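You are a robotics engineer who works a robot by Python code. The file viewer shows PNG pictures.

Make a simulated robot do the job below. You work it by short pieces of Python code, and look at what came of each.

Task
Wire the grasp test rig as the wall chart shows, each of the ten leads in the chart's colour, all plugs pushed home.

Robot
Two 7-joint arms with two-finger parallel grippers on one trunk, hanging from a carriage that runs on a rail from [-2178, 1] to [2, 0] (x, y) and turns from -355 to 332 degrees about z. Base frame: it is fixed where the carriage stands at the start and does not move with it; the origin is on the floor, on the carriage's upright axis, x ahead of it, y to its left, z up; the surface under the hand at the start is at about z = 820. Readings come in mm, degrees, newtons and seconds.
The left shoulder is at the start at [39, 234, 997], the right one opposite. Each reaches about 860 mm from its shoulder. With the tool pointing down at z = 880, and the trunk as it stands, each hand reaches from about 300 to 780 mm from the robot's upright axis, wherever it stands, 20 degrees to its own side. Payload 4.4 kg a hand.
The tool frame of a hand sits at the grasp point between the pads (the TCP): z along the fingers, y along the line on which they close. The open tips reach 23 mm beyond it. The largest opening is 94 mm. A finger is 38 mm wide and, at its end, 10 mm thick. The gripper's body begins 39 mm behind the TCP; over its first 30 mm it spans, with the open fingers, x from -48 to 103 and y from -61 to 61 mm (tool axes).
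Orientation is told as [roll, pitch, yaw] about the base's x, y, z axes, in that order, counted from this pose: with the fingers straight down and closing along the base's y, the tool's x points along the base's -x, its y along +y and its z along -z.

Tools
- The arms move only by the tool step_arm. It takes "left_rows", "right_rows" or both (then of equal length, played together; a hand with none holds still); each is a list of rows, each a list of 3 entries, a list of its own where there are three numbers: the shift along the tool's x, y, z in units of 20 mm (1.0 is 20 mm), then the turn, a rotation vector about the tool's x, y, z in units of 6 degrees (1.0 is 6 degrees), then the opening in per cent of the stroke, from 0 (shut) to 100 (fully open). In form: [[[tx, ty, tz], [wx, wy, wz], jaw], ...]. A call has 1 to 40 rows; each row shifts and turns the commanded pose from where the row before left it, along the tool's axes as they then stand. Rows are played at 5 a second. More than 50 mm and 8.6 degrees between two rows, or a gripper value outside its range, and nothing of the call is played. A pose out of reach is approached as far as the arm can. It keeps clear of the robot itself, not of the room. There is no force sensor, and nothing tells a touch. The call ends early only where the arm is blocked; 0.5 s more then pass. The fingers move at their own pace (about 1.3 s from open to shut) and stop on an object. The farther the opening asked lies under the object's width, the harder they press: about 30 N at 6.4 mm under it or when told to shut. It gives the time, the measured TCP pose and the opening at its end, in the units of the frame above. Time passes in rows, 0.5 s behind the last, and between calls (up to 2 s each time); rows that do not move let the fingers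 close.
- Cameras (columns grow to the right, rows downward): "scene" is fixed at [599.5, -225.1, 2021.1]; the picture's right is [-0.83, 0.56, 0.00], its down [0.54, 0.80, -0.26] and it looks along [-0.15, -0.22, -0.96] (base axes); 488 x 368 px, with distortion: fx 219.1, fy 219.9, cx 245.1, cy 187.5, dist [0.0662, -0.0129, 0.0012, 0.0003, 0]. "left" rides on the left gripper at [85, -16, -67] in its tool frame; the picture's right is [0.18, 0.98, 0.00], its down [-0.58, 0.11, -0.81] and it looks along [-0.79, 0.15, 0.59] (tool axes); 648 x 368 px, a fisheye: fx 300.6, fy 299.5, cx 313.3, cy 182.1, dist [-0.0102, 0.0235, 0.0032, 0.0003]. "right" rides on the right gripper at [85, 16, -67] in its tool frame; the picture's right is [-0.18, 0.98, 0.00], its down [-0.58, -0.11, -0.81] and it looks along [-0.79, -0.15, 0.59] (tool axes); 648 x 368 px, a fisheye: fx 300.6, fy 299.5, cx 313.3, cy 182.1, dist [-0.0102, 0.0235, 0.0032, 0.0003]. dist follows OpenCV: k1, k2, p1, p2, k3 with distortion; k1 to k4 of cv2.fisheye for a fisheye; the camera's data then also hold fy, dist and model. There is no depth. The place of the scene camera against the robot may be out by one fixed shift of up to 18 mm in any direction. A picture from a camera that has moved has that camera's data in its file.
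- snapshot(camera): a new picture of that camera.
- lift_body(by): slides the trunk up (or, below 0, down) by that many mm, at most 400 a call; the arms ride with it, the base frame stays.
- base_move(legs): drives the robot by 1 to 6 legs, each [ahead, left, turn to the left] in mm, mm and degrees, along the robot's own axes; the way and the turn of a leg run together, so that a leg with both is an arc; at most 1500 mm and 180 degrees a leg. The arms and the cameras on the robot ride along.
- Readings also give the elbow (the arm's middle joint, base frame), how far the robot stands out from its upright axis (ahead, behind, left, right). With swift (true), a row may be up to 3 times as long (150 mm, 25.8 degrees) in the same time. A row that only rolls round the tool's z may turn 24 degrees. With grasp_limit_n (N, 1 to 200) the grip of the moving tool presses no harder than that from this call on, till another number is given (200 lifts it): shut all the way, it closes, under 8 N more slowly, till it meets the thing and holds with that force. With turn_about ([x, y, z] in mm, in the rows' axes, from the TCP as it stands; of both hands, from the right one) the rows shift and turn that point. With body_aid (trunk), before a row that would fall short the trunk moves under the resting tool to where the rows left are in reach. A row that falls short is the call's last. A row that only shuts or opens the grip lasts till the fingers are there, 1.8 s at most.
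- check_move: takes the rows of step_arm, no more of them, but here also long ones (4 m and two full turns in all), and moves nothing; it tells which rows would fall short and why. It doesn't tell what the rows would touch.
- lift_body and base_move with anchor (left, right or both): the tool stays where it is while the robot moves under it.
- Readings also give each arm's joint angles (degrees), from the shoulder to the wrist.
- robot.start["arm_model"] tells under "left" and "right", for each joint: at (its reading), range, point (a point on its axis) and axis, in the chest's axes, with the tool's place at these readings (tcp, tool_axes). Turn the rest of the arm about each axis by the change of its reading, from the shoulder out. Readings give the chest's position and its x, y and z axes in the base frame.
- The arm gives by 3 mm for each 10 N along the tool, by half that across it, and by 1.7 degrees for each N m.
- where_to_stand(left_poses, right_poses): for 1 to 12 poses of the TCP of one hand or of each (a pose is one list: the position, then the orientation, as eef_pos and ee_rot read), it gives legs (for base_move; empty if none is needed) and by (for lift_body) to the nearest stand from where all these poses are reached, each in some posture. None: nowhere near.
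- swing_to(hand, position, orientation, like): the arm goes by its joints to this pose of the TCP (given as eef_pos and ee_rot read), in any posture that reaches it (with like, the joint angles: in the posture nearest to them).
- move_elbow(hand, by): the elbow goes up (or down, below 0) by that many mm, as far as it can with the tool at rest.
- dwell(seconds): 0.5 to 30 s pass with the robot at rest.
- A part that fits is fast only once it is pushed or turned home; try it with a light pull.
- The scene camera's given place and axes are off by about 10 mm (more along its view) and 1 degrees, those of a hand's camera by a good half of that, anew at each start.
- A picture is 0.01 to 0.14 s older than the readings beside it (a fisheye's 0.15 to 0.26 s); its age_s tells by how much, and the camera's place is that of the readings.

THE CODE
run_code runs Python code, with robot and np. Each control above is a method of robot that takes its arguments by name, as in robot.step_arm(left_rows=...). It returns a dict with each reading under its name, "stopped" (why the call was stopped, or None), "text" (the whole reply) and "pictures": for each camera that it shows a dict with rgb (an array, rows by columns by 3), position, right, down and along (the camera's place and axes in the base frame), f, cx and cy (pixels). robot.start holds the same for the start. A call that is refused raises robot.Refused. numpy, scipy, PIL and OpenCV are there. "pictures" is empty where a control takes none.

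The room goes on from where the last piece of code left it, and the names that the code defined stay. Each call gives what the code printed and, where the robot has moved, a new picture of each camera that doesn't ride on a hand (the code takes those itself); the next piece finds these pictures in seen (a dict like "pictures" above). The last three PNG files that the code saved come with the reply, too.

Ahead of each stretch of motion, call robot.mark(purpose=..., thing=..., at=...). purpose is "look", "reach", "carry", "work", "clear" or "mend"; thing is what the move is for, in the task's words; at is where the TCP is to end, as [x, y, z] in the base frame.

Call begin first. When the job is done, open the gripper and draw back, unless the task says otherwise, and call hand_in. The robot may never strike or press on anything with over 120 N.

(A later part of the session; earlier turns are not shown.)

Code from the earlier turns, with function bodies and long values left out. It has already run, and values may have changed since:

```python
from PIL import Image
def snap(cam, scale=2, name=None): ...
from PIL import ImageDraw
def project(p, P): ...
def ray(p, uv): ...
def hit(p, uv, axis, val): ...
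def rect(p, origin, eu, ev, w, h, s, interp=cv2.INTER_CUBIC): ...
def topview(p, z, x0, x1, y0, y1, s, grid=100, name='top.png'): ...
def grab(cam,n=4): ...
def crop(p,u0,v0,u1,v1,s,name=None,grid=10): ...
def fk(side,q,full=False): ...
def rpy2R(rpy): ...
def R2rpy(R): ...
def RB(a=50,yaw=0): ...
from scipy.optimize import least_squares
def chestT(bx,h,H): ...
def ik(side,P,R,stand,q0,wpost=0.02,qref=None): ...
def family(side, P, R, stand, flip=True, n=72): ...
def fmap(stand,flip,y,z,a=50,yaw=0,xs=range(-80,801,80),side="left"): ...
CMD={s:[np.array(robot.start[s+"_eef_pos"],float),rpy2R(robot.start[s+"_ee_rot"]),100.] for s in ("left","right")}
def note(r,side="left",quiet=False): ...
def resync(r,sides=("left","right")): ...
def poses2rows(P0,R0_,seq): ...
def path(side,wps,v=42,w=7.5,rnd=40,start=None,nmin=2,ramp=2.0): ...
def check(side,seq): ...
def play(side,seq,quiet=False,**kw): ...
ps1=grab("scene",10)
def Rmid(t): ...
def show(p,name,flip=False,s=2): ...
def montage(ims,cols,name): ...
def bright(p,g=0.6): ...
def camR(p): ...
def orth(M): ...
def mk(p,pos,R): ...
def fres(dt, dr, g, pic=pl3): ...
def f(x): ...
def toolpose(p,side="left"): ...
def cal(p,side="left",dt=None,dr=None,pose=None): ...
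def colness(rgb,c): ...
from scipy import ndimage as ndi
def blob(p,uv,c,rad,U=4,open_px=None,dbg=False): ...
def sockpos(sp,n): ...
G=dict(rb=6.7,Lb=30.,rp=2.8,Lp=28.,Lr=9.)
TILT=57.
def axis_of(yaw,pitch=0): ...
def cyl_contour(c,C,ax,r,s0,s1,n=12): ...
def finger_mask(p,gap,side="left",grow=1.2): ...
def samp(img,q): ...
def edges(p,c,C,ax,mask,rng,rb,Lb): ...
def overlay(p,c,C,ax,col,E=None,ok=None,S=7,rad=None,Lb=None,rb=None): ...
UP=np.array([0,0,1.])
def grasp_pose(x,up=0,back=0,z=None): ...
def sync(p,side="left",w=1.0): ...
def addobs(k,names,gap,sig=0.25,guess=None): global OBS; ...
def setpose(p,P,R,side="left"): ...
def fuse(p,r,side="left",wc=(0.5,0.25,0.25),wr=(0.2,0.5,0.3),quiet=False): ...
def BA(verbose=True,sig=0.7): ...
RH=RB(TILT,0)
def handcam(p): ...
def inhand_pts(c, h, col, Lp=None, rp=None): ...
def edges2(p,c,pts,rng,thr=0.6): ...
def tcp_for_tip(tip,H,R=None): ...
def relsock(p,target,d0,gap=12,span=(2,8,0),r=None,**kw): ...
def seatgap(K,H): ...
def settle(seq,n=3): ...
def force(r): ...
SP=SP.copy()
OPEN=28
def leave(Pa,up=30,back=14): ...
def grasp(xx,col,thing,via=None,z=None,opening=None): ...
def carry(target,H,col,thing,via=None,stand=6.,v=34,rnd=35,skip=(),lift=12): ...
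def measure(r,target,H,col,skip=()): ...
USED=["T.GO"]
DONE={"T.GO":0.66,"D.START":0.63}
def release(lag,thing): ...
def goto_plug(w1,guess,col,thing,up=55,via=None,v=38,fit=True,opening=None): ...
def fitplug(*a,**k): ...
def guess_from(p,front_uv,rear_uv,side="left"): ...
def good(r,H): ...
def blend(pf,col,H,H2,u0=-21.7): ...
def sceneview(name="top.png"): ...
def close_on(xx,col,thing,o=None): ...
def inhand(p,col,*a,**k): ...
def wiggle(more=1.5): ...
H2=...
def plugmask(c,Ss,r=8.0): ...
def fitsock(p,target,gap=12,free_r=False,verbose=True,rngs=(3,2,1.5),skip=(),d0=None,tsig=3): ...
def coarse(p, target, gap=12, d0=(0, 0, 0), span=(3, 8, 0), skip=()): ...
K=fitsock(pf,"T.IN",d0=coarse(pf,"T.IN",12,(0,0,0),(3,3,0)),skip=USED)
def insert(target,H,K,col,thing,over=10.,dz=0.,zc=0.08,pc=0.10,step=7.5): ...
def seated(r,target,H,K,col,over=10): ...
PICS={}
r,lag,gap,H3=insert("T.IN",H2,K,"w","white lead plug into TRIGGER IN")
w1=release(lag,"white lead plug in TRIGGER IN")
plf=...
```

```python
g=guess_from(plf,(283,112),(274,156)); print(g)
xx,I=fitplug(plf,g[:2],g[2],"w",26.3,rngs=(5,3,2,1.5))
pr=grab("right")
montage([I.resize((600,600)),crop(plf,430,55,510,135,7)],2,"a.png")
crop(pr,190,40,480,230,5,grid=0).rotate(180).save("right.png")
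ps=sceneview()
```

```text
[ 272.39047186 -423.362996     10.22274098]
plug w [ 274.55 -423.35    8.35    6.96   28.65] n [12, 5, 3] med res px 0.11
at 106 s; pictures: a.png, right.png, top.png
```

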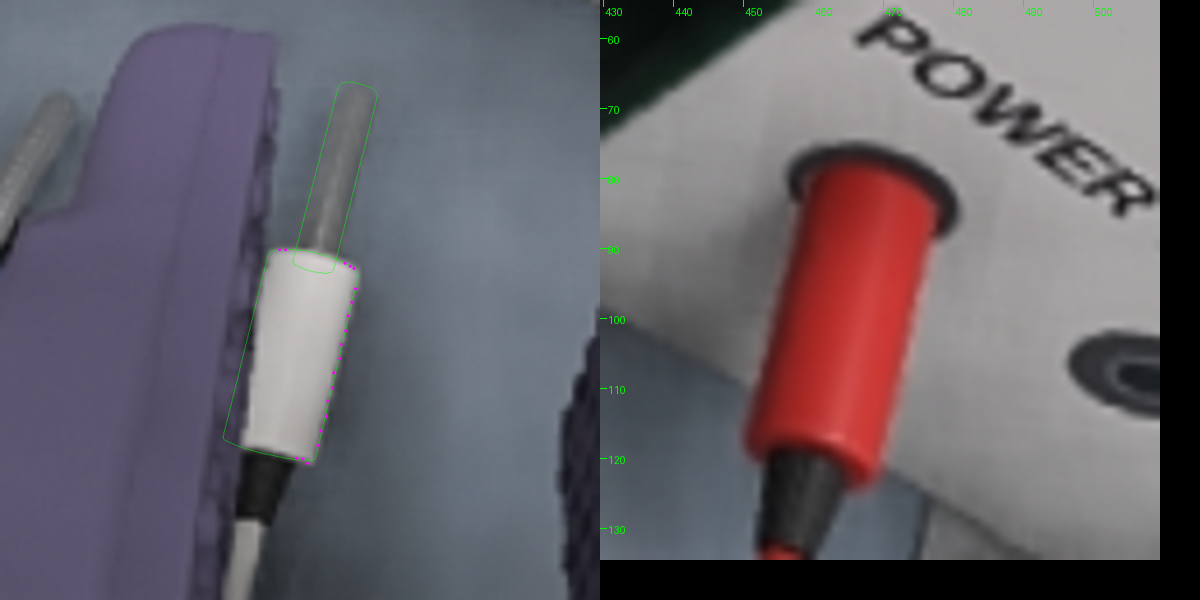

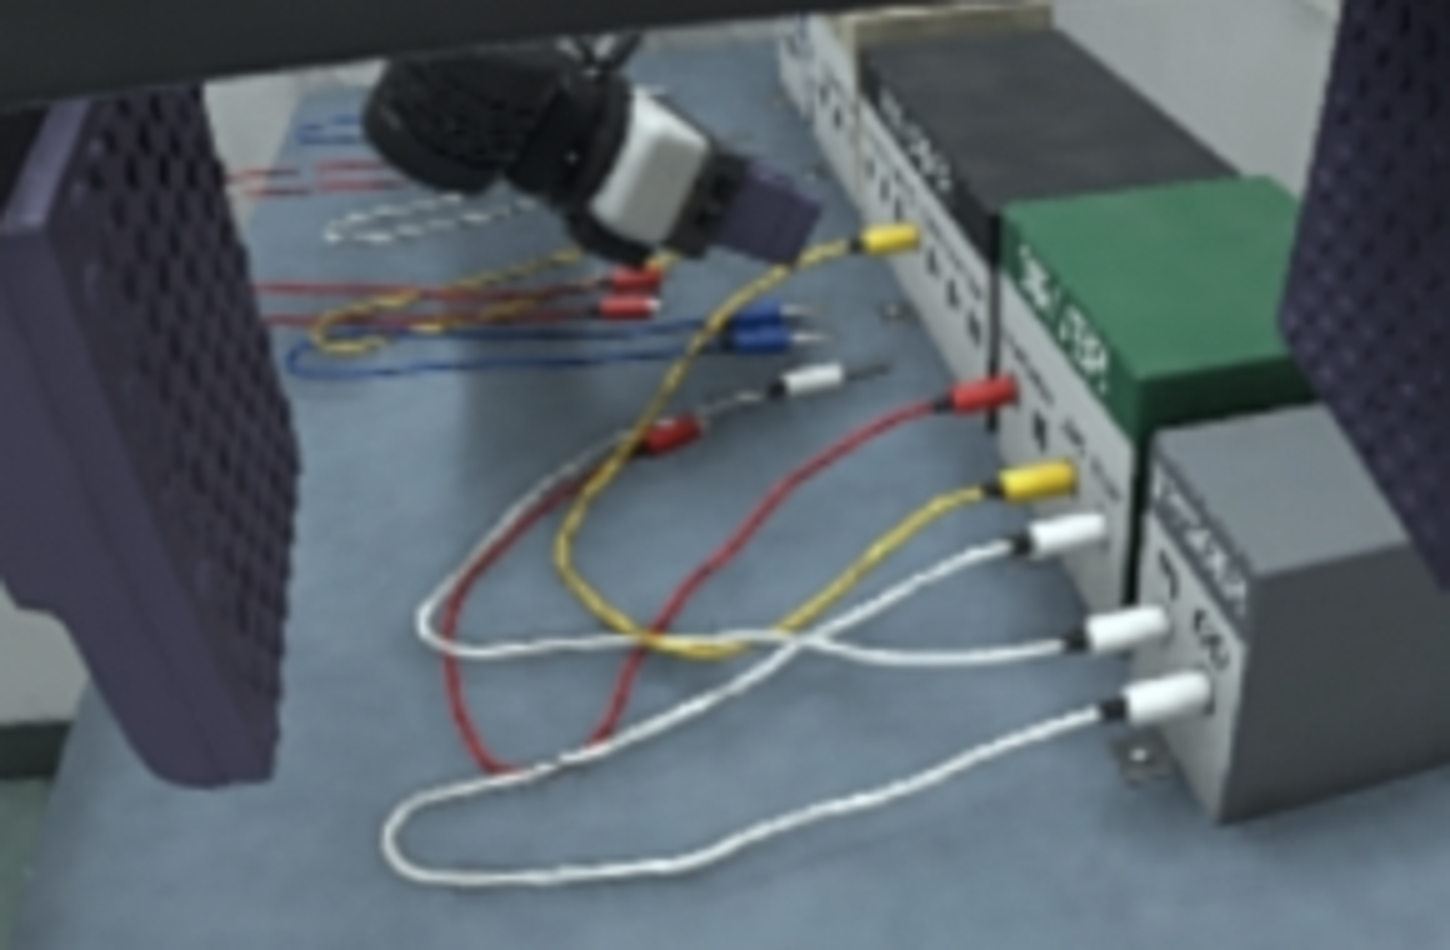

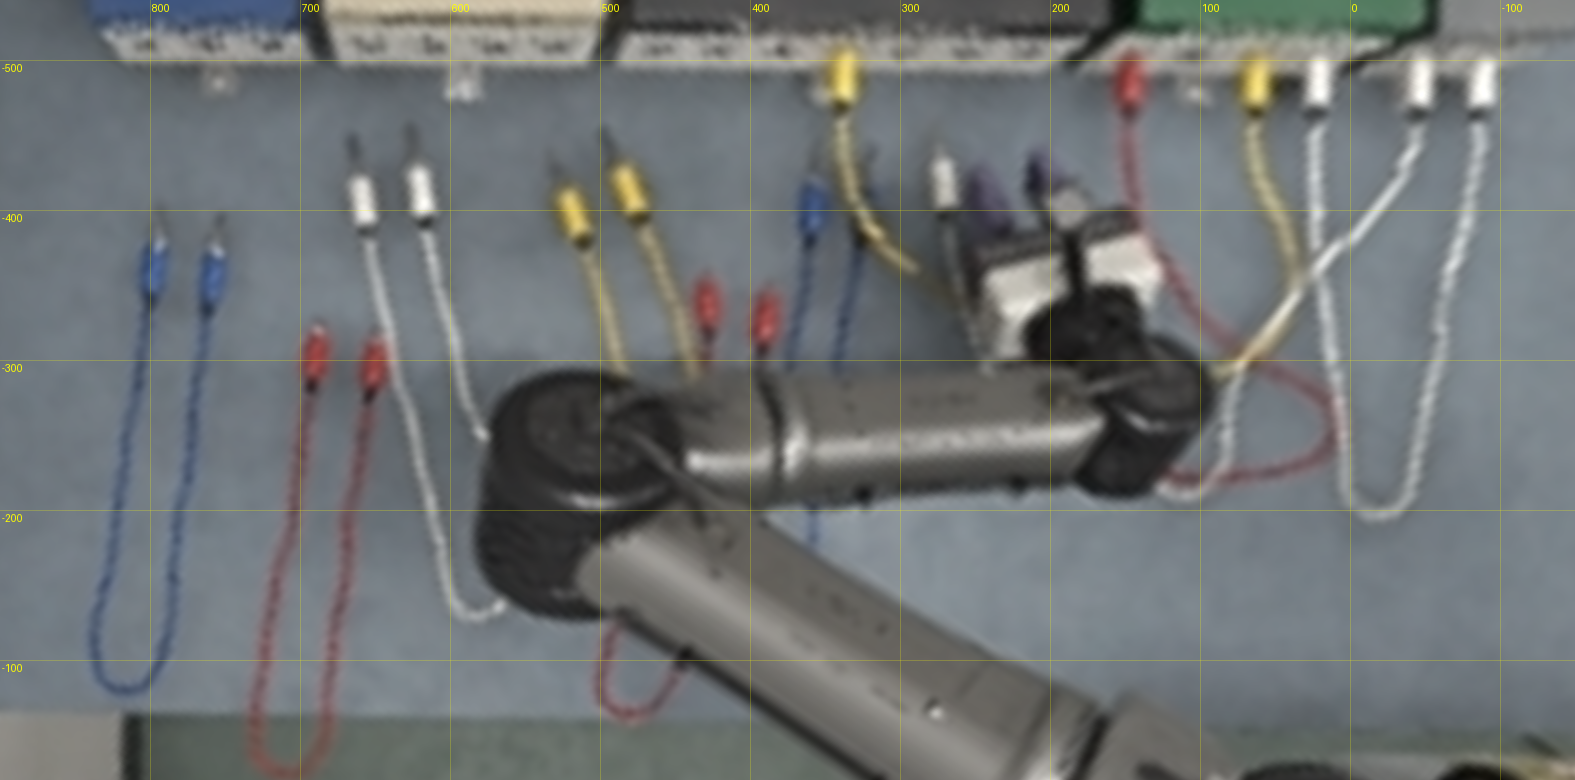

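```python
def fitseated(p,name,col,gap=26,free=False,K=None,verbose=True,g0=0.8,d0=None):
    c=cal(p); fm=finger_mask(p,gap)
    if K is None:
        d=coarse(p,name,gap,(0,0,0) if d0 is None else d0,(3,4,0)); K=fitsock(p,name,gap,d0=d,skip=USED+[name],verbose=verbose)
    S=K["S"]; rb0=6.85 if col=="r" else 7.0
    x=np.array([g0,0,0,0,0,rb0,G["Lb"]]); x0=x.copy()
    def pts_(y):
        ax=axis_of(y[1],y[2]); F=S+[y[3],0,y[4]]-ax*y[0]; C=F-ax*y[6]/2
        pts,kind=cyl_contour(c,C,ax,y[5],-y[6]/2,y[6]/2)
        v=F-c["position"]; vp=v-ax*(v@ax); e=vp/np.linalg.norm(vp); l=np.cross(ax,e)
        for a in np.radians([-25,-12,0,12,25]):
            rad=np.sin(a)*l-np.cos(a)*e; pts.append((F+rad*y[5],ax,np.cross(ax,rad))); kind.append("f")
        return [(a[0],a[1],a[2],k) for a,k in zip(pts,kind)]
    for rng in (3,2,1.5):
        pts=pts_(x); E,n,ok=edges2(p,c,pts,rng); kind=np.array([a[3] for a in pts])
        ok&=~fm[np.clip(E[:,1].round().astype(int),0,367),np.clip(E[:,0].round().astype(int),0,647)]
        def f(y): return np.r_[(((project(c,[a[0] for a in pts_(y)])-E)*n).sum(1)/.3)[ok],(y-x0)/[3,5,5,.3,.3,.2,.3]]
        s=least_squares(f,x,loss="soft_l1"); x=s.x
    sd=np.sqrt(np.diag(np.linalg.inv(s.jac.T@s.jac)))
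    print(name,"gap,yaw,pitch,dx,dz,rb,Lb",x.round(2),"sd",sd[:3].round(2),"n",[int((ok&(kind==k)).sum()) for k in "sfr"])
    m=project(c,S+[0,13,0])[0]; rad=int(26*300/np.linalg.norm(S-c["position"])); u0,v0=int(m[0])-rad,int(m[1])-rad
    I=Image.fromarray(p["rgb"]).crop((u0,v0,u0+2*rad,v0+2*rad)).resize((600,600),Image.BICUBIC); D=ImageDraw.Draw(I); s_=600/(2*rad)
    for q,o in zip((project(c,[a[0] for a in pts_(x)])-[u0,v0]+.5)*s_,ok):
        if o: D.ellipse([q[0]-1.5,q[1]-1.5,q[0]+1.5,q[1]+1.5],fill=(0,255,0))
    return x,I
ims=[]
for n,c_ in (("D.POWER","r"),("D.LOAD","y"),("D.START","w")):
    x_,I_=fitseated(plf,n,c_); ims.append(I_)
montage(ims,3,"a.png")
```

```text
sock D.POWER [-0.39 -0.1   0.25 -0.03 -0.02  0.01  9.02] sd [0.06 0.1  0.14] {'R.ALARM': 36, 'R.SYNC': 36, 'D.POWER': 24, 'D.ANGLE': 36, 'D.LOAD': 23, 'D.START': 24} med 0.09
D.POWER gap,yaw,pitch,dx,dz,rb,Lb [-2.15  1.45  5.75  0.1   0.01  6.79 31.82] sd [0.34 1.81 3.  ] n [22, 11, 6]
sock D.LOAD [-0.4  -0.18  0.19 -0.01 -0.05  0.05  9.03] sd [0.11 0.12 0.17] {'R.SYNC': 36, 'D.POWER': 25, 'D.ANGLE': 36, 'D.LOAD': 21, 'D.START': 23, 'T.IN': 23, 'T.GO': 21} med 0.07
D.LOAD gap,yaw,pitch,dx,dz,rb,Lb [-1.2   0.85  1.25  0.01  0.04  6.88 30.6 ] sd [0.48 3.32 2.89] n [24, 10, 6]
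sock D.START [-0.7  -0.42 -0.09  0.01  0.    0.04  9.06] sd [0.38 0.26 0.36] {'D.POWER': 24, 'D.ANGLE': 36, 'D.LOAD': 23, 'D.START': 20, 'T.IN': 23, 'T.GO': 22} med 0.07
D.START gap,yaw,pitch,dx,dz,rb,Lb [-0.65  7.19  6.3   0.01 -0.03  7.14 29.91] sd [0.38 2.93 2.12] n [24, 10, 4]
at 106 s; pictures: a.png
```

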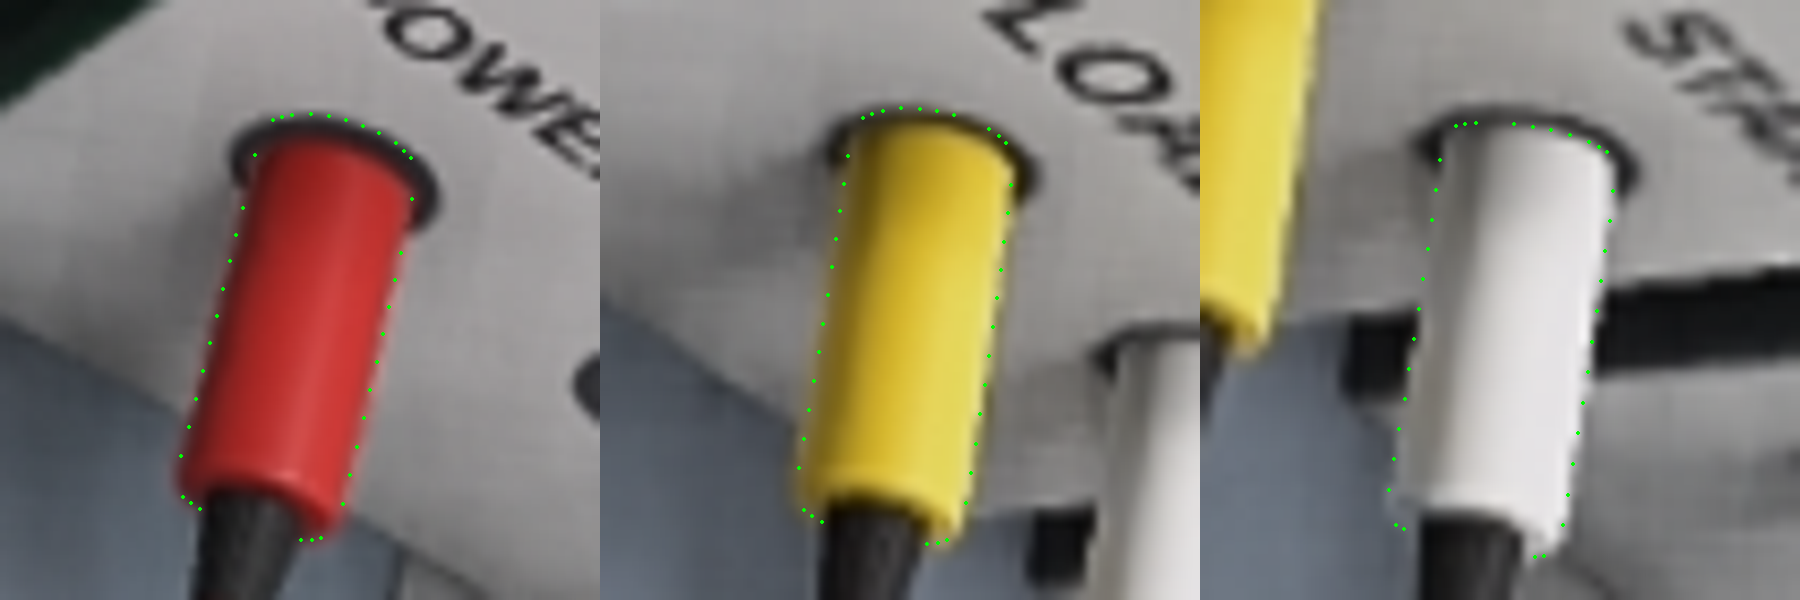

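```python
xx[2]=8.8
th="white lead, SYNC end"
r,pf,H=grasp(xx,"w",th)
print(good(r,H))
if good(r,H):
    S=sockpos(SP,"R.SYNC"); print(tcp_for_tip(S+[0,6,0],H))
    r,pf,H2,K=carry("R.SYNC",H,"w",th,v=30,skip=USED)
else:
    H["I"].save("a.png")
```

```text
t=108.3 stopped=None pos=[ 273.  -404.6  849. ] rot=[0.1, 57.0, 99.1] gap=12.5 | meas-cmd [1.1 1.4 0.1] [-0.   0.1  0.2] | q=[47.7, 57.5, -104.3, 123.3, -20.0, -77.0, -69.0] elbow=[528.6, -207.7, 1094.0] chest=[-2.3, -0.1, 1251.2]
cam-cmd [0.7 1.6 0.6] [-0.02  0.02  0.19] read-cmd [1.1 1.4 0.1] [-0.01  0.05  0.22]
inhand [  0.12  32.16 -21.07  -0.11  -0.  ] tip [  0.01 -61.91 -21.07] {'s': (8, 0.05), 'f': (5, -0.11), 'r': (6, -0.06), 'p': (24, 0.16), 't': (5, 0.74)}
True
[ 231.6045634  -432.49073144  891.37365081]
t=110.0 stopped=None pos=[ 232.  -432.8  890.9] rot=[0.0, 56.8, 89.8] gap=12.5 | meas-cmd [ 0.4 -0.3 -0.5] [ 0.2 -0.  -0.2] | q=[53.3, 56.3, -102.2, 126.6, -14.3, -72.2, -78.4] elbow=[529.1, -226.5, 1107.7] chest=[-2.4, -0.1, 1251.2]
cam-cmd [-0.6  0.3  0. ] [ 0.15 -0.07 -0.23] read-cmd [ 0.4 -0.3 -0.5] [ 0.2 -0.  -0.2]
inhand [ -0.12  32.24 -21.33   0.24  -0.  ] tip [  0.11 -61.99 -21.34] {'s': (7, 0.03), 'f': (6, 0.01), 'r': (6, 0.07), 'p': (10, -0.38), 't': (4, -0.34)}
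sock R.SYNC [-1.27  0.35  0.54 -0.05  0.15 -0.05  9.02] sd [0.04 0.05 0.07] {'R.CH3': 15, 'R.CH4': 20, 'R.ALARM': 20, 'R.SYNC': 29, 'D.POWER': 24, 'D.ANGLE': 36, 'D.LOAD': 24} med 0.07
socket-tip [-1.14 -5.63  1.07] S [ 230.35 -500.05  870.84]
at 110 s; pictures: scene, a.png
```

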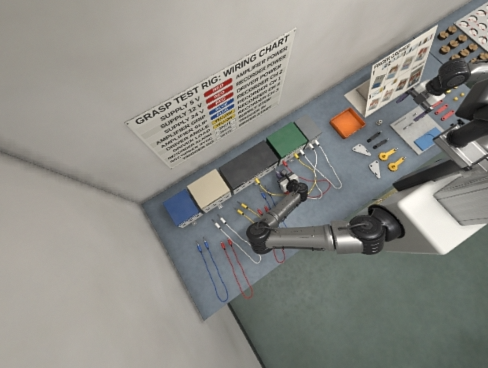

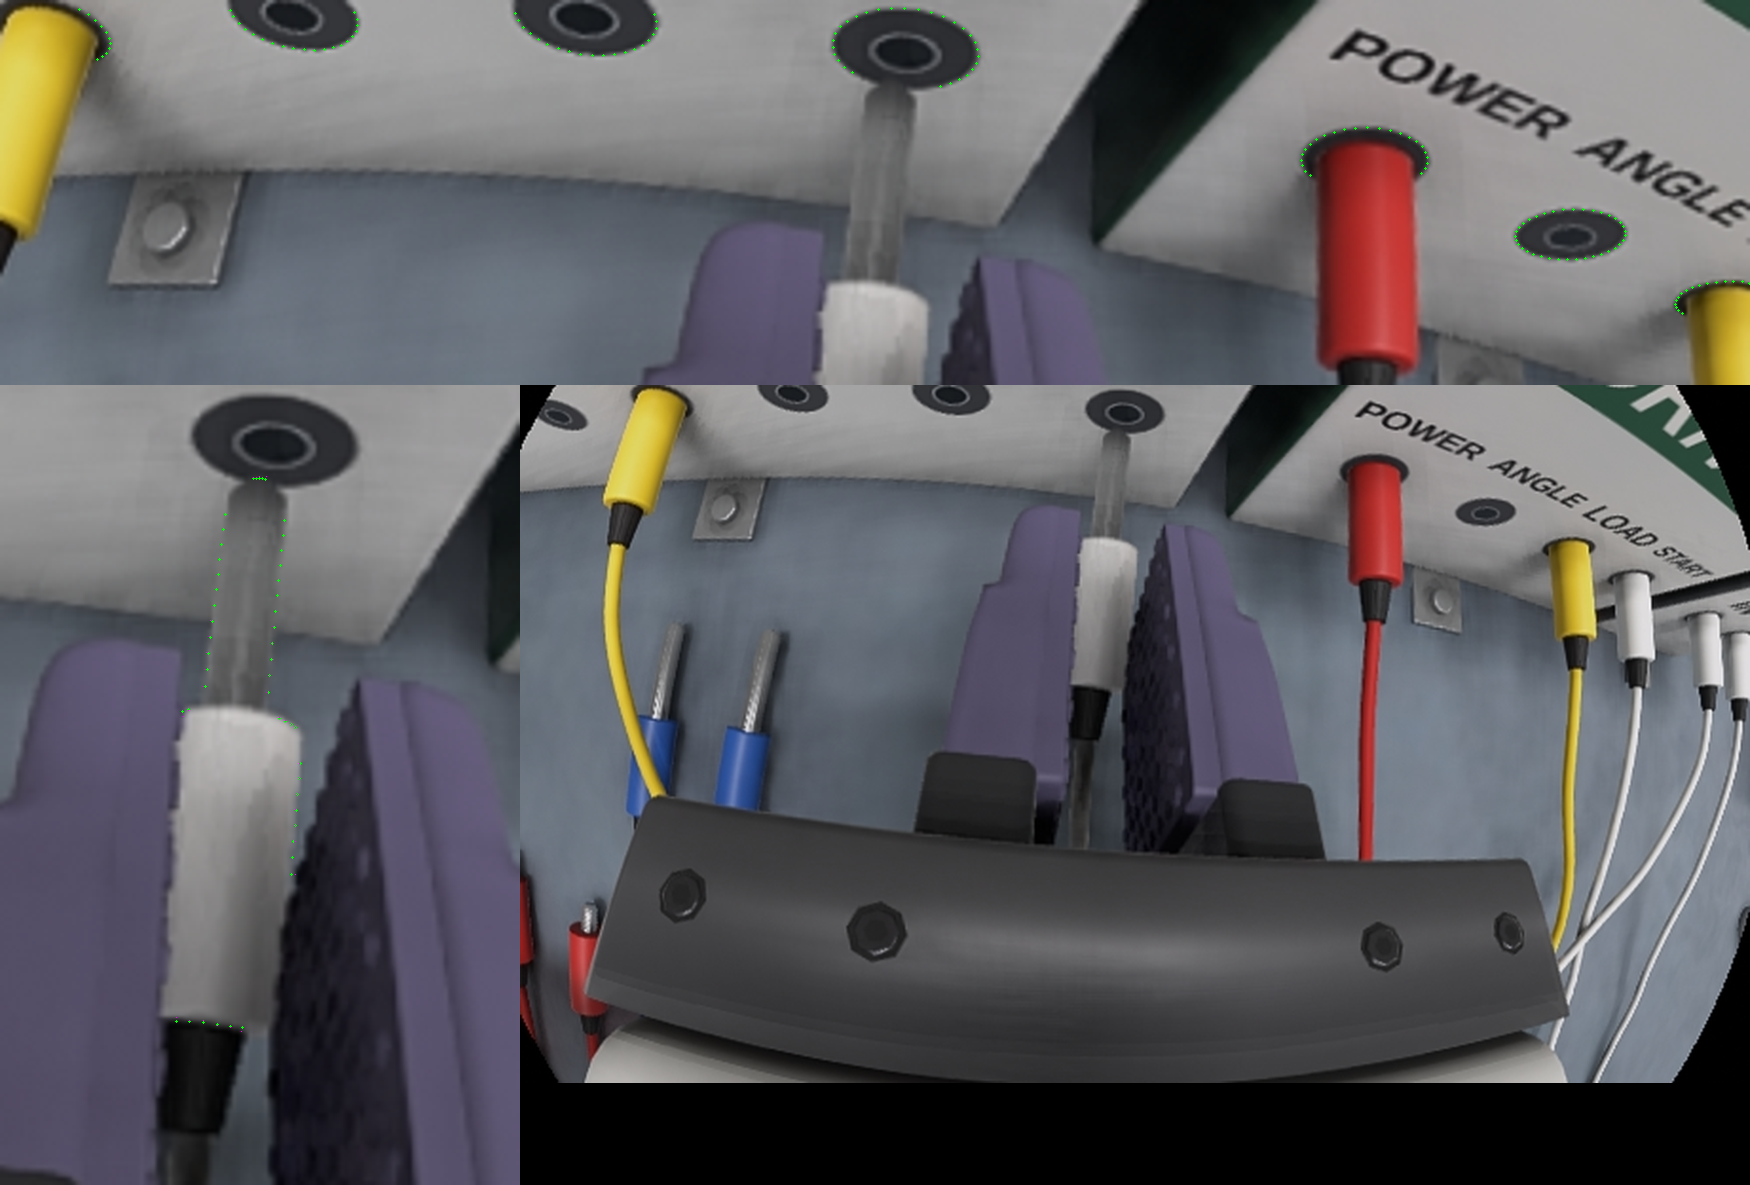

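```python
pfS=pf
H2=blend(pf,"w",H,H2)
r,lag,gap,H3=insert("R.SYNC",H2,K,"w",th)
```

```text
inhand [ -0.12  32.26 -21.37   0.23   0.  ] tip [  0.1  -62.01 -21.37] {'s': (7, 0.02), 'f': (6, 0.01), 'r': (6, 0.04), 'p': (10, -0.39), 't': (5, -0.47)}
t=112.3 stopped=None pos=[ 232.  -468.6  890.7] rot=[-0.2, 56.8, 89.8] gap=12.5 | meas-cmd [ 1.8  9.2 -2.3] [ 1.2 -0.1 -0. ] | q=[56.7, 54.0, -101.6, 121.3, -10.3, -68.7, -79.1] elbow=[517.9, -246.2, 1113.0] chest=[-1.9, 2.6, 1251.5]
sock R.SYNC [-1.35 -9.55  2.17 -0.07  0.26 -0.12  9.03] sd [0.06 0.03 0.07] {'R.CH3': 24, 'R.CH4': 36, 'R.ALARM': 36, 'R.SYNC': 13, 'D.POWER': 24, 'D.ANGLE': 36, 'D.LOAD': 25} med 0.1
inhand [ -0.15  31.66 -20.25   0.6 ]
trunk [ 0.16  -0.018  0.011] hand minus command [ 0.08  9.9  -1.63] FACE minus socket [0.11 0.55 0.2 ]
hand z moved -0.83
at 112 s; pictures: scene, a.png
```

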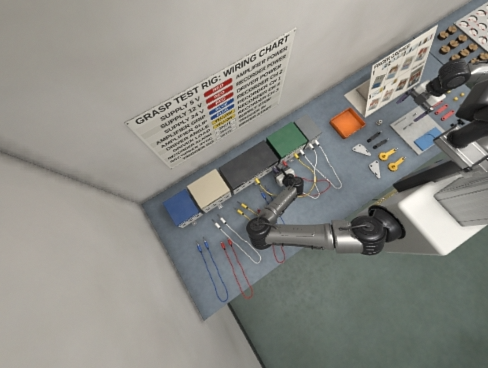

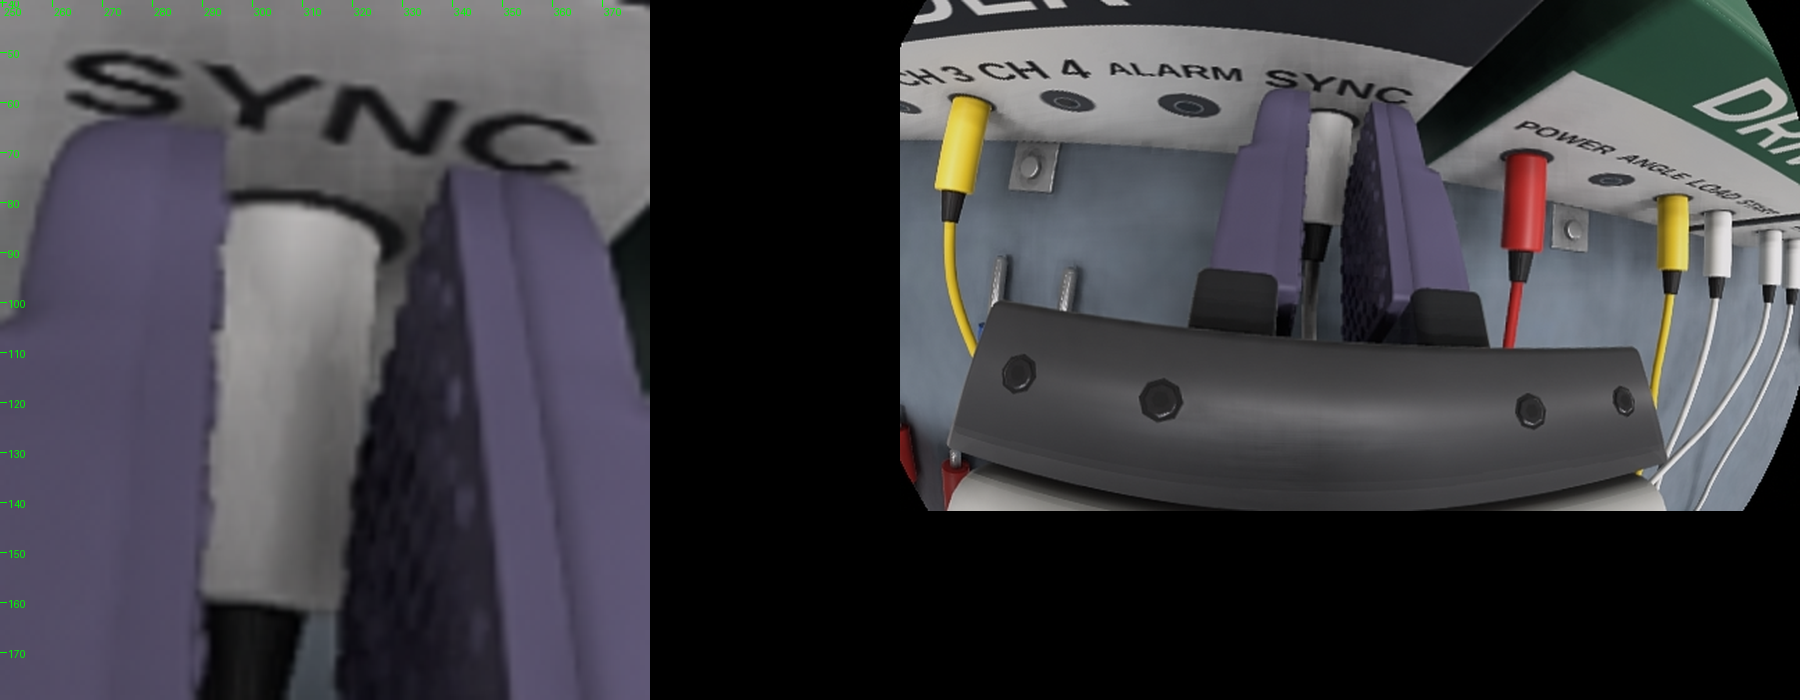

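```python
USED.append("R.SYNC"); DONE["R.SYNC"]=gap[1]
def colfeat(S,col):
    R_,G_,B_=S[...,0],S[...,1],S[...,2]
    if col=="r": return R_-G_
    if col=="y": return (R_+G_)/2-B_
    if col=="b": return B_-R_
    return S.mean(-1)
def edges3(p,c,pts,rng,col):
    P=np.array([a[0] for a in pts]); Nn=np.array([a[1] for a in pts]); Tt=np.array([a[2] for a in pts]); kind=np.array([a[3] for a in pts])
    q=project(c,P); t=project(c,P+Tt*.3)-q; t/=np.linalg.norm(t,axis=1,keepdims=True)+1e-9
    n=np.c_[-t[:,1],t[:,0]]; n*=np.sign(((project(c,P+Nn*.3)-q)*n).sum(1))[:,None]
    ds=np.arange(-rng-1,rng+1.01,.25)
    S=sum(samp(p["rgb"],q[:,None]+n[:,None]*ds[None,:,None]+t[:,None]*o) for o in (-.7,0,.7))/3
    g=-np.gradient(colfeat(S,col),axis=1); g=ndi.gaussian_filter1d(g,1.5,axis=1); g[:,:4]=0;g[:,-4:]=0
    i=g.argmax(1); ii=np.arange(len(i)); a,b,d=g[ii,i-1],g[ii,i],g[ii,i+1]
    o=ds[i]+.25*np.clip(.5*(a-d)/(a-2*b+d-1e-9),-1,1); E=q+n*o[:,None]
    ok=(b>2)&(i>4)&(i<len(ds)-5)&(E[:,0]>1)&(E[:,0]<646)&(E[:,1]>1)&(E[:,1]<366)
    return E,n,ok
def multiseat(views,name,col,draw=True):
    # views: (picture with pose, jaw gap, d0)
    V=[]
    for p,gp,d0 in views:
        d=coarse(p,name,gp,d0,(3,3,0)); K_=fitsock(p,name,gp,d0=d,skip=USED,verbose=False,tsig=8); V.append((p,cal(p),K_["S"],finger_mask(p,gp)))
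    x=np.array([.8,0,0,0,0,6.9,29.5]); x0=x.copy()
    def pts_(y,c,S):
        ax=axis_of(y[1],y[2]); F=S+[y[3],0,y[4]]-ax*y[0]; C=F-ax*y[6]/2
        pts,kind=cyl_contour(c,C,ax,y[5],-y[6]/2,y[6]/2)
        v=F-c["position"]; vp=v-ax*(v@ax); e=vp/np.linalg.norm(vp); l=np.cross(ax,e)
        for a in np.radians([-25,-12,0,12,25]):
            rad=np.sin(a)*l-np.cos(a)*e; pts.append((F+rad*y[5],ax,np.cross(ax,rad))); kind.append("f")
        return [(a[0],a[1],a[2],k) for a,k in zip(pts,kind)]
    for rng in (3,2,1.5):
        EE=[]
        for p,c,S,fm in V:
            E,n,ok=edges3(p,c,pts_(x,c,S),rng,col); ok&=~fm[np.clip(E[:,1].round().astype(int),0,367),np.clip(E[:,0].round().astype(int),0,647)]; EE.append((E,n,ok))
        def f(y): return np.concatenate([(((project(c,[a[0] for a in pts_(y,c,S)])-E)*n).sum(1)/.3)[ok] for (p,c,S,fm),(E,n,ok) in zip(V,EE)]+[(y-x0)/[3,5,5,.3,.3,.4,1.5]])
        s=least_squares(f,x,loss="soft_l1"); x=s.x
    sd=np.sqrt(np.diag(np.linalg.inv(s.jac.T@s.jac)))
    print(name,"gap,yaw,pitch,dx,dz,rb,Lb",x.round(2),"sd",sd[:3].round(2),"rear",round(x[0]+x[6],2),[int(e[2].sum()) for e in EE])
    ims=[]
    for (p,c,S,fm),(E,n,ok) in zip(V,EE):
        m=project(c,S+[0,13,0])[0]; rad=int(26*300/np.linalg.norm(S-c["position"])); u0,v0=int(m[0])-rad,int(m[1])-rad
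        I=Image.fromarray(p["rgb"]).crop((u0,v0,u0+2*rad,v0+2*rad)).resize((600,600),Image.BICUBIC); D=ImageDraw.Draw(I); s_=600/(2*rad)
        if draw:
          for q,o in zip((project(c,[a[0] for a in pts_(x,c,S)])-[u0,v0]+.5)*s_,ok):
            if o: D.ellipse([q[0]-1.2,q[1]-1.2,q[0]+1.2,q[1]+1.2],fill=(0,255,0))
        ims.append(I)
    return x,ims
pin=PICS["R.SYNC"]; pinf=setpose(pin,CMD["left"][0]+lag,toolpose(pin)[1])
VW=[(plf,26,(0,0,0)),(pfS,12,(-1.2,0.3,0.5)),(pinf,12,(-1.2,0.3,0.5))]
x1,i1=multiseat(VW,"D.POWER","r"); x2,i2=multiseat(VW,"D.LOAD","y"); x3,i3=multiseat(VW[1:],"R.CH3","y")
montage(i1+i2,3,"a.png")
```

```text
D.POWER gap,yaw,pitch,dx,dz,rb,Lb [ 0.59 -0.74  2.11 -0.16 -0.33  6.76 29.56] sd [0.09 0.4  0.57] rear 30.15 [41, 41, 41]
D.LOAD gap,yaw,pitch,dx,dz,rb,Lb [ 0.28 -1.01 -0.47 -0.14 -0.14  6.87 29.31] sd [0.09 0.68 0.52] rear 29.59 [40, 40, 41]
R.CH3 gap,yaw,pitch,dx,dz,rb,Lb [ 0.31  0.96 -0.12  0.15 -0.29  6.85 29.49] sd [0.1  0.61 0.63] rear 29.8 [41, 41]
at 112 s; pictures: a.png
```

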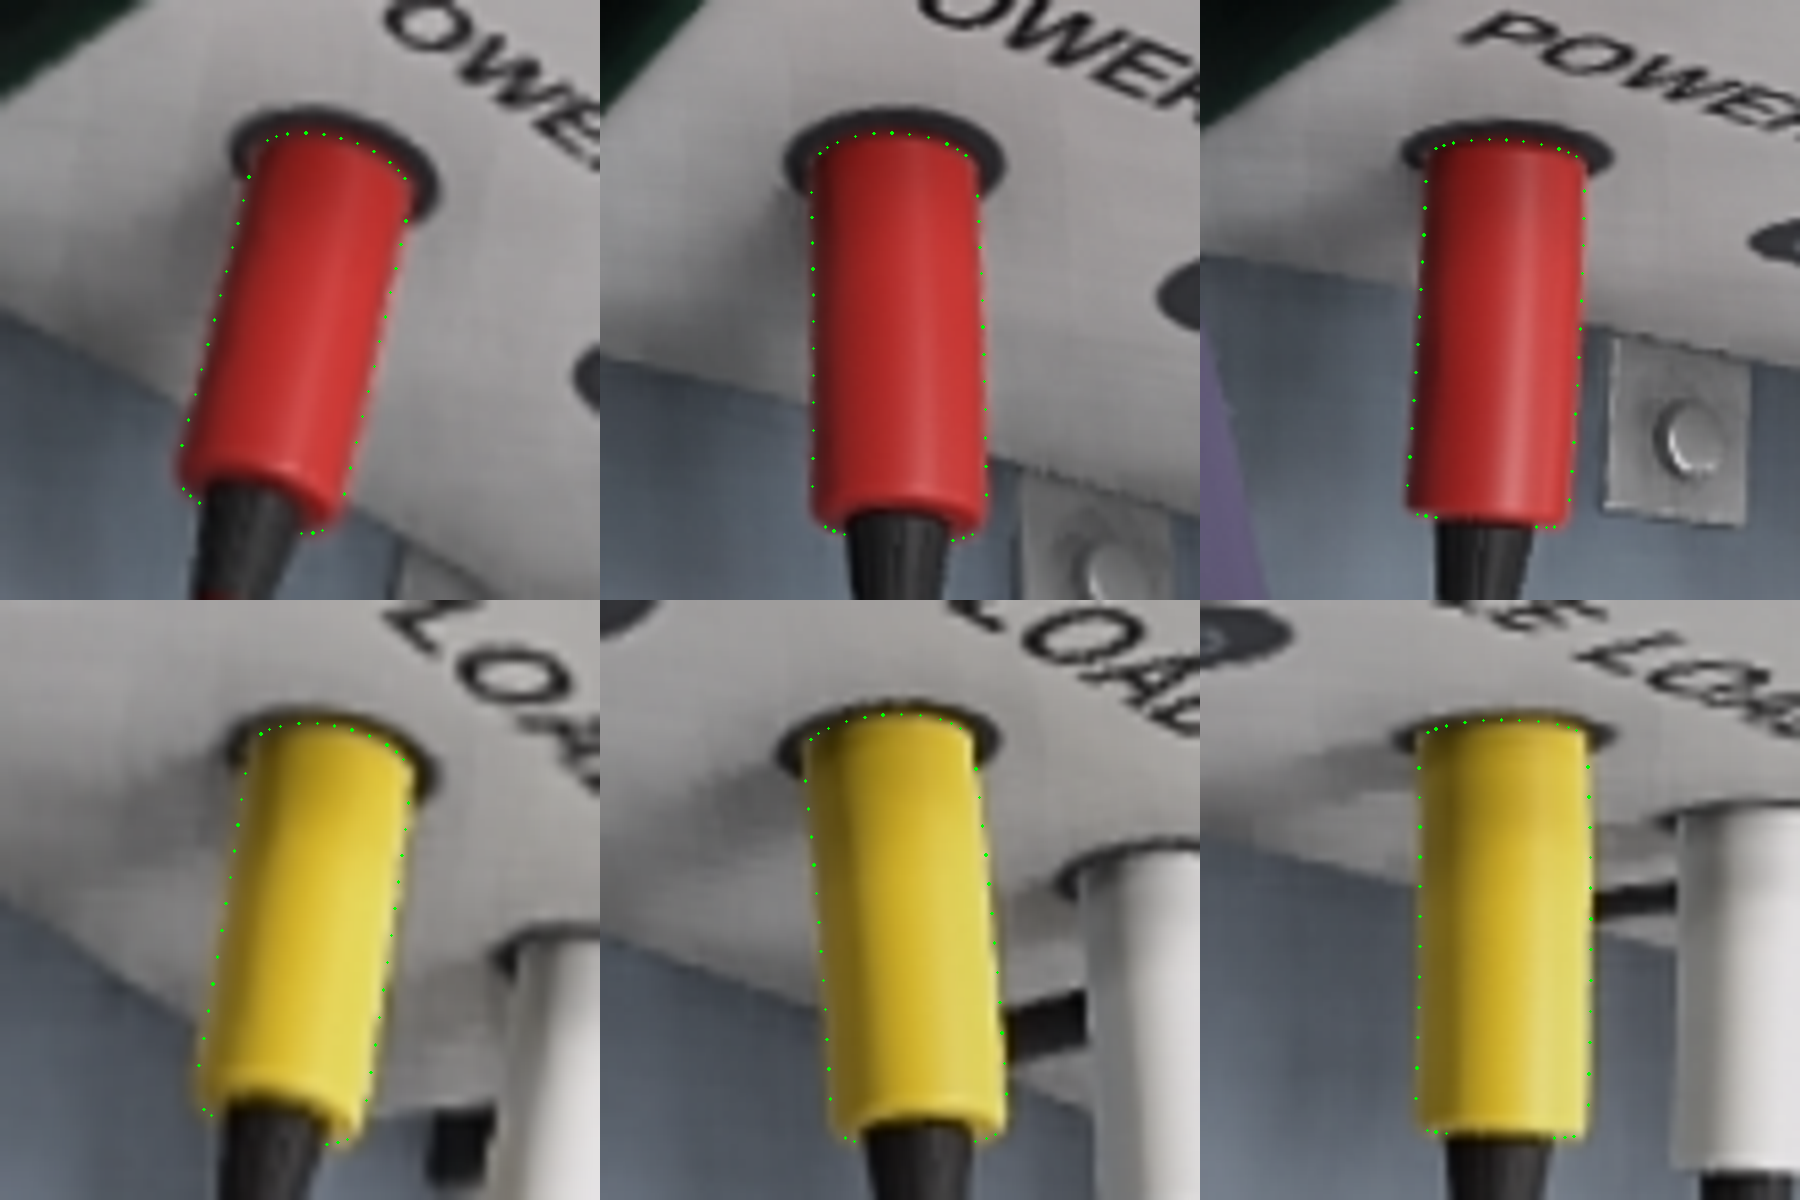

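```python
pr=grab("right",10); ps=sceneview()
montage([crop(plf,0,120,110,368,4,grid=0),crop(pr,345,140,440,200,12,grid=0).rotate(180)],2,"a.png")
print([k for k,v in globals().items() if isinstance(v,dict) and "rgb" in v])
```

```text
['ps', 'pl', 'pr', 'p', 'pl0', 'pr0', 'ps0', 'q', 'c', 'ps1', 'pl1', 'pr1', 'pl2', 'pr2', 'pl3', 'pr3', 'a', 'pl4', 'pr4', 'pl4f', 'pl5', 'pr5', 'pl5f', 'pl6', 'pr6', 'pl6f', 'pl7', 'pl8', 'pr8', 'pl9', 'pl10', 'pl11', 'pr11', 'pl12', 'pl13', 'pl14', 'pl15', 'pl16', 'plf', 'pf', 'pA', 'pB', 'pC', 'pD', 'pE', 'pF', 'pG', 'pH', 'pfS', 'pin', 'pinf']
at 112 s; pictures: top.png
```

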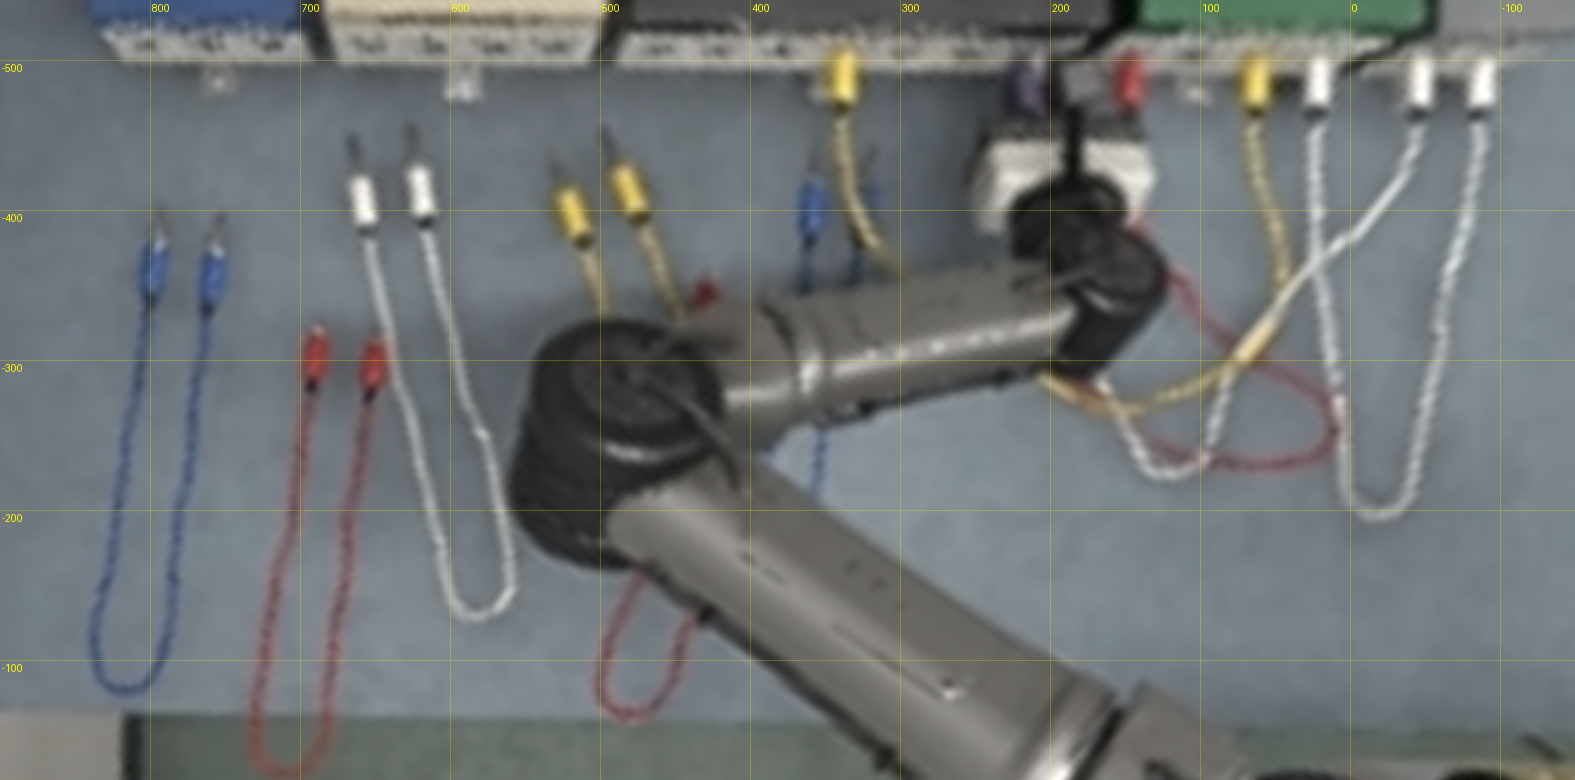

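```python
Q=np.array([[440,-240,823.],[400,-180,823.]])
ims=[]
for k in ['pl0','pl1','pl2','pl3','pl4','pl5','pl6','pl7','pl8','pl9','pl10','pl11','pl12','pl13','pl14','pl15','pl16','pA','pB','pC','pD','pE','pF','pG','pH','plf','pr0','pr1','pr2','pr3','pr4']:
    p_=globals()[k]; q_=project(p_,Q); 
    if (np.hypot(q_[:,0]-313,q_[:,1]-182)<345).all() and (q_[:,1]>0).all() and (q_[:,1]<368).all(): print(k,q_.round().tolist(),np.linalg.norm(Q[0]-p_["position"]).round())
topview(ps1,825,250,650,-480,-30,2.5,name="top.png")
crop(plf,0,120,110,368,4,grid=0).save("a.png")
```

```text
pl3 [[-11.0, 219.0], [8.0, 262.0]] 563.0
plf [[41.0, 273.0], [65.0, 348.0]] 314.0
pr2 [[383.0, 174.0], [403.0, 166.0]] 949.0
pr3 [[383.0, 174.0], [403.0, 166.0]] 948.0
pr4 [[383.0, 174.0], [403.0, 166.0]] 948.0
at 112 s; pictures: top.png, a.png
```

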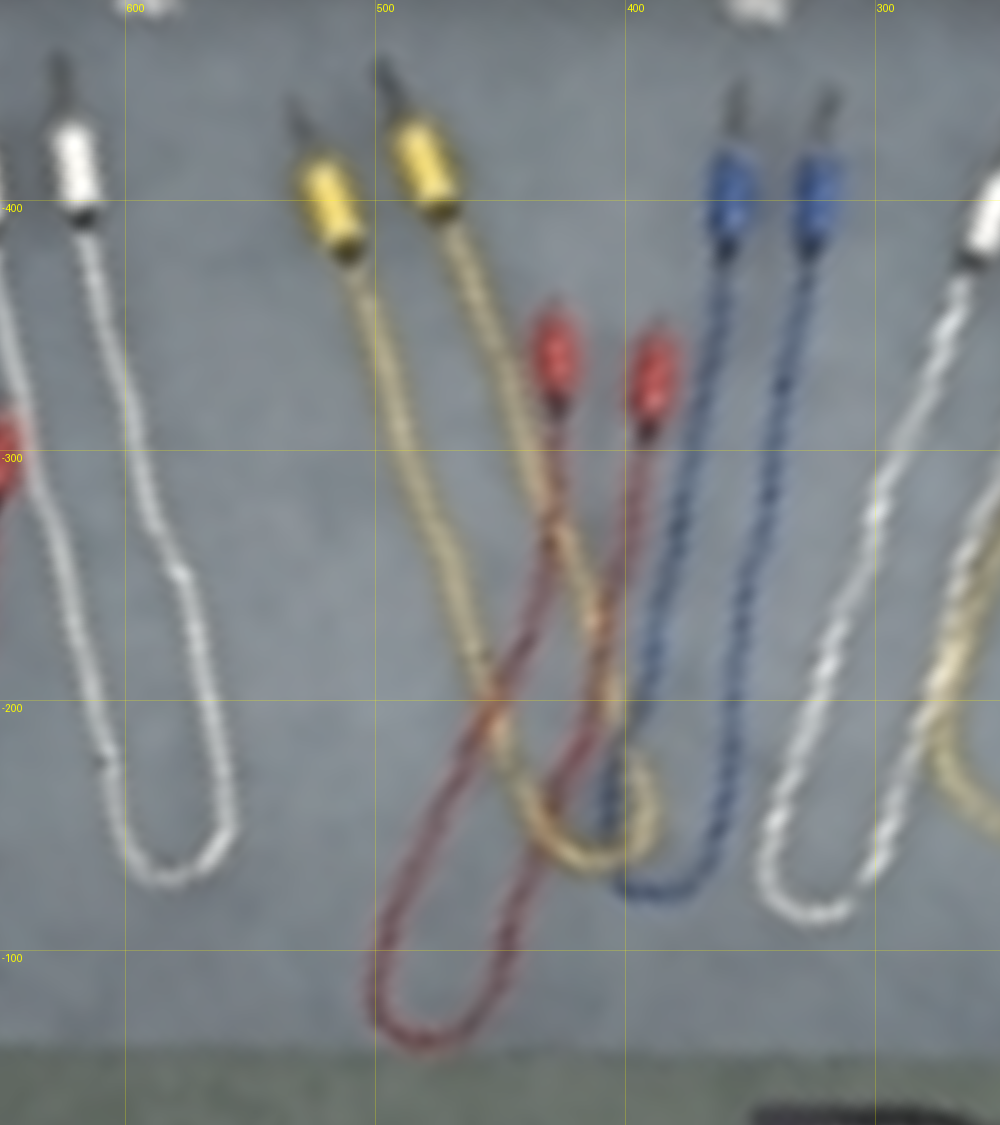

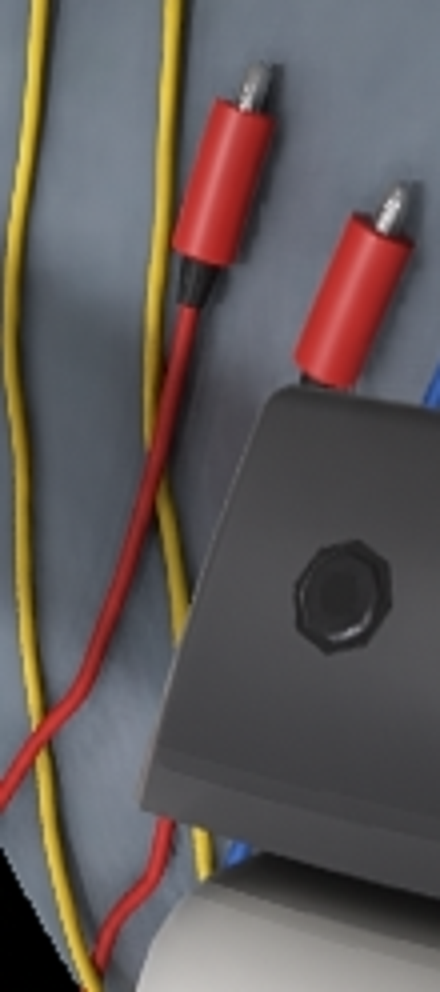

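```python
w1=release(lag,th)
th="yellow lead, ANGLE end"
r,plf,xx,pr=goto_plug(w1,(483,-418,23),"y",th,up=60,via=[(np.array([350,-422,932.]),RB(TILT,10),OPEN)])
```

```text
t=116.7 stopped=None pos=[ 475.5 -401.1  909.1] rot=[-0.2, 56.9, 112.8] gap=26.6 | meas-cmd [-0.6  0.7  0.2] [ 0.1 -0.1 -0. ] | q=[50.2, 84.0, -98.2, 122.3, -13.5, -59.1, -64.6] elbow=[600.2, -95.6, 1203.5] chest=[-2.3, -0.2, 1251.4]
cam-cmd [-0.8  1.1  0.4] [ 0.13 -0.   -0.04] read-cmd [-0.6  0.7  0.2] [ 0.13 -0.06 -0.03]
plug y [ 483.77 -417.36   23.68    6.88   29.32] n [24, 6, 6] med res px 0.12
at 117 s; pictures: scene, left.png, right.png, a.png
```

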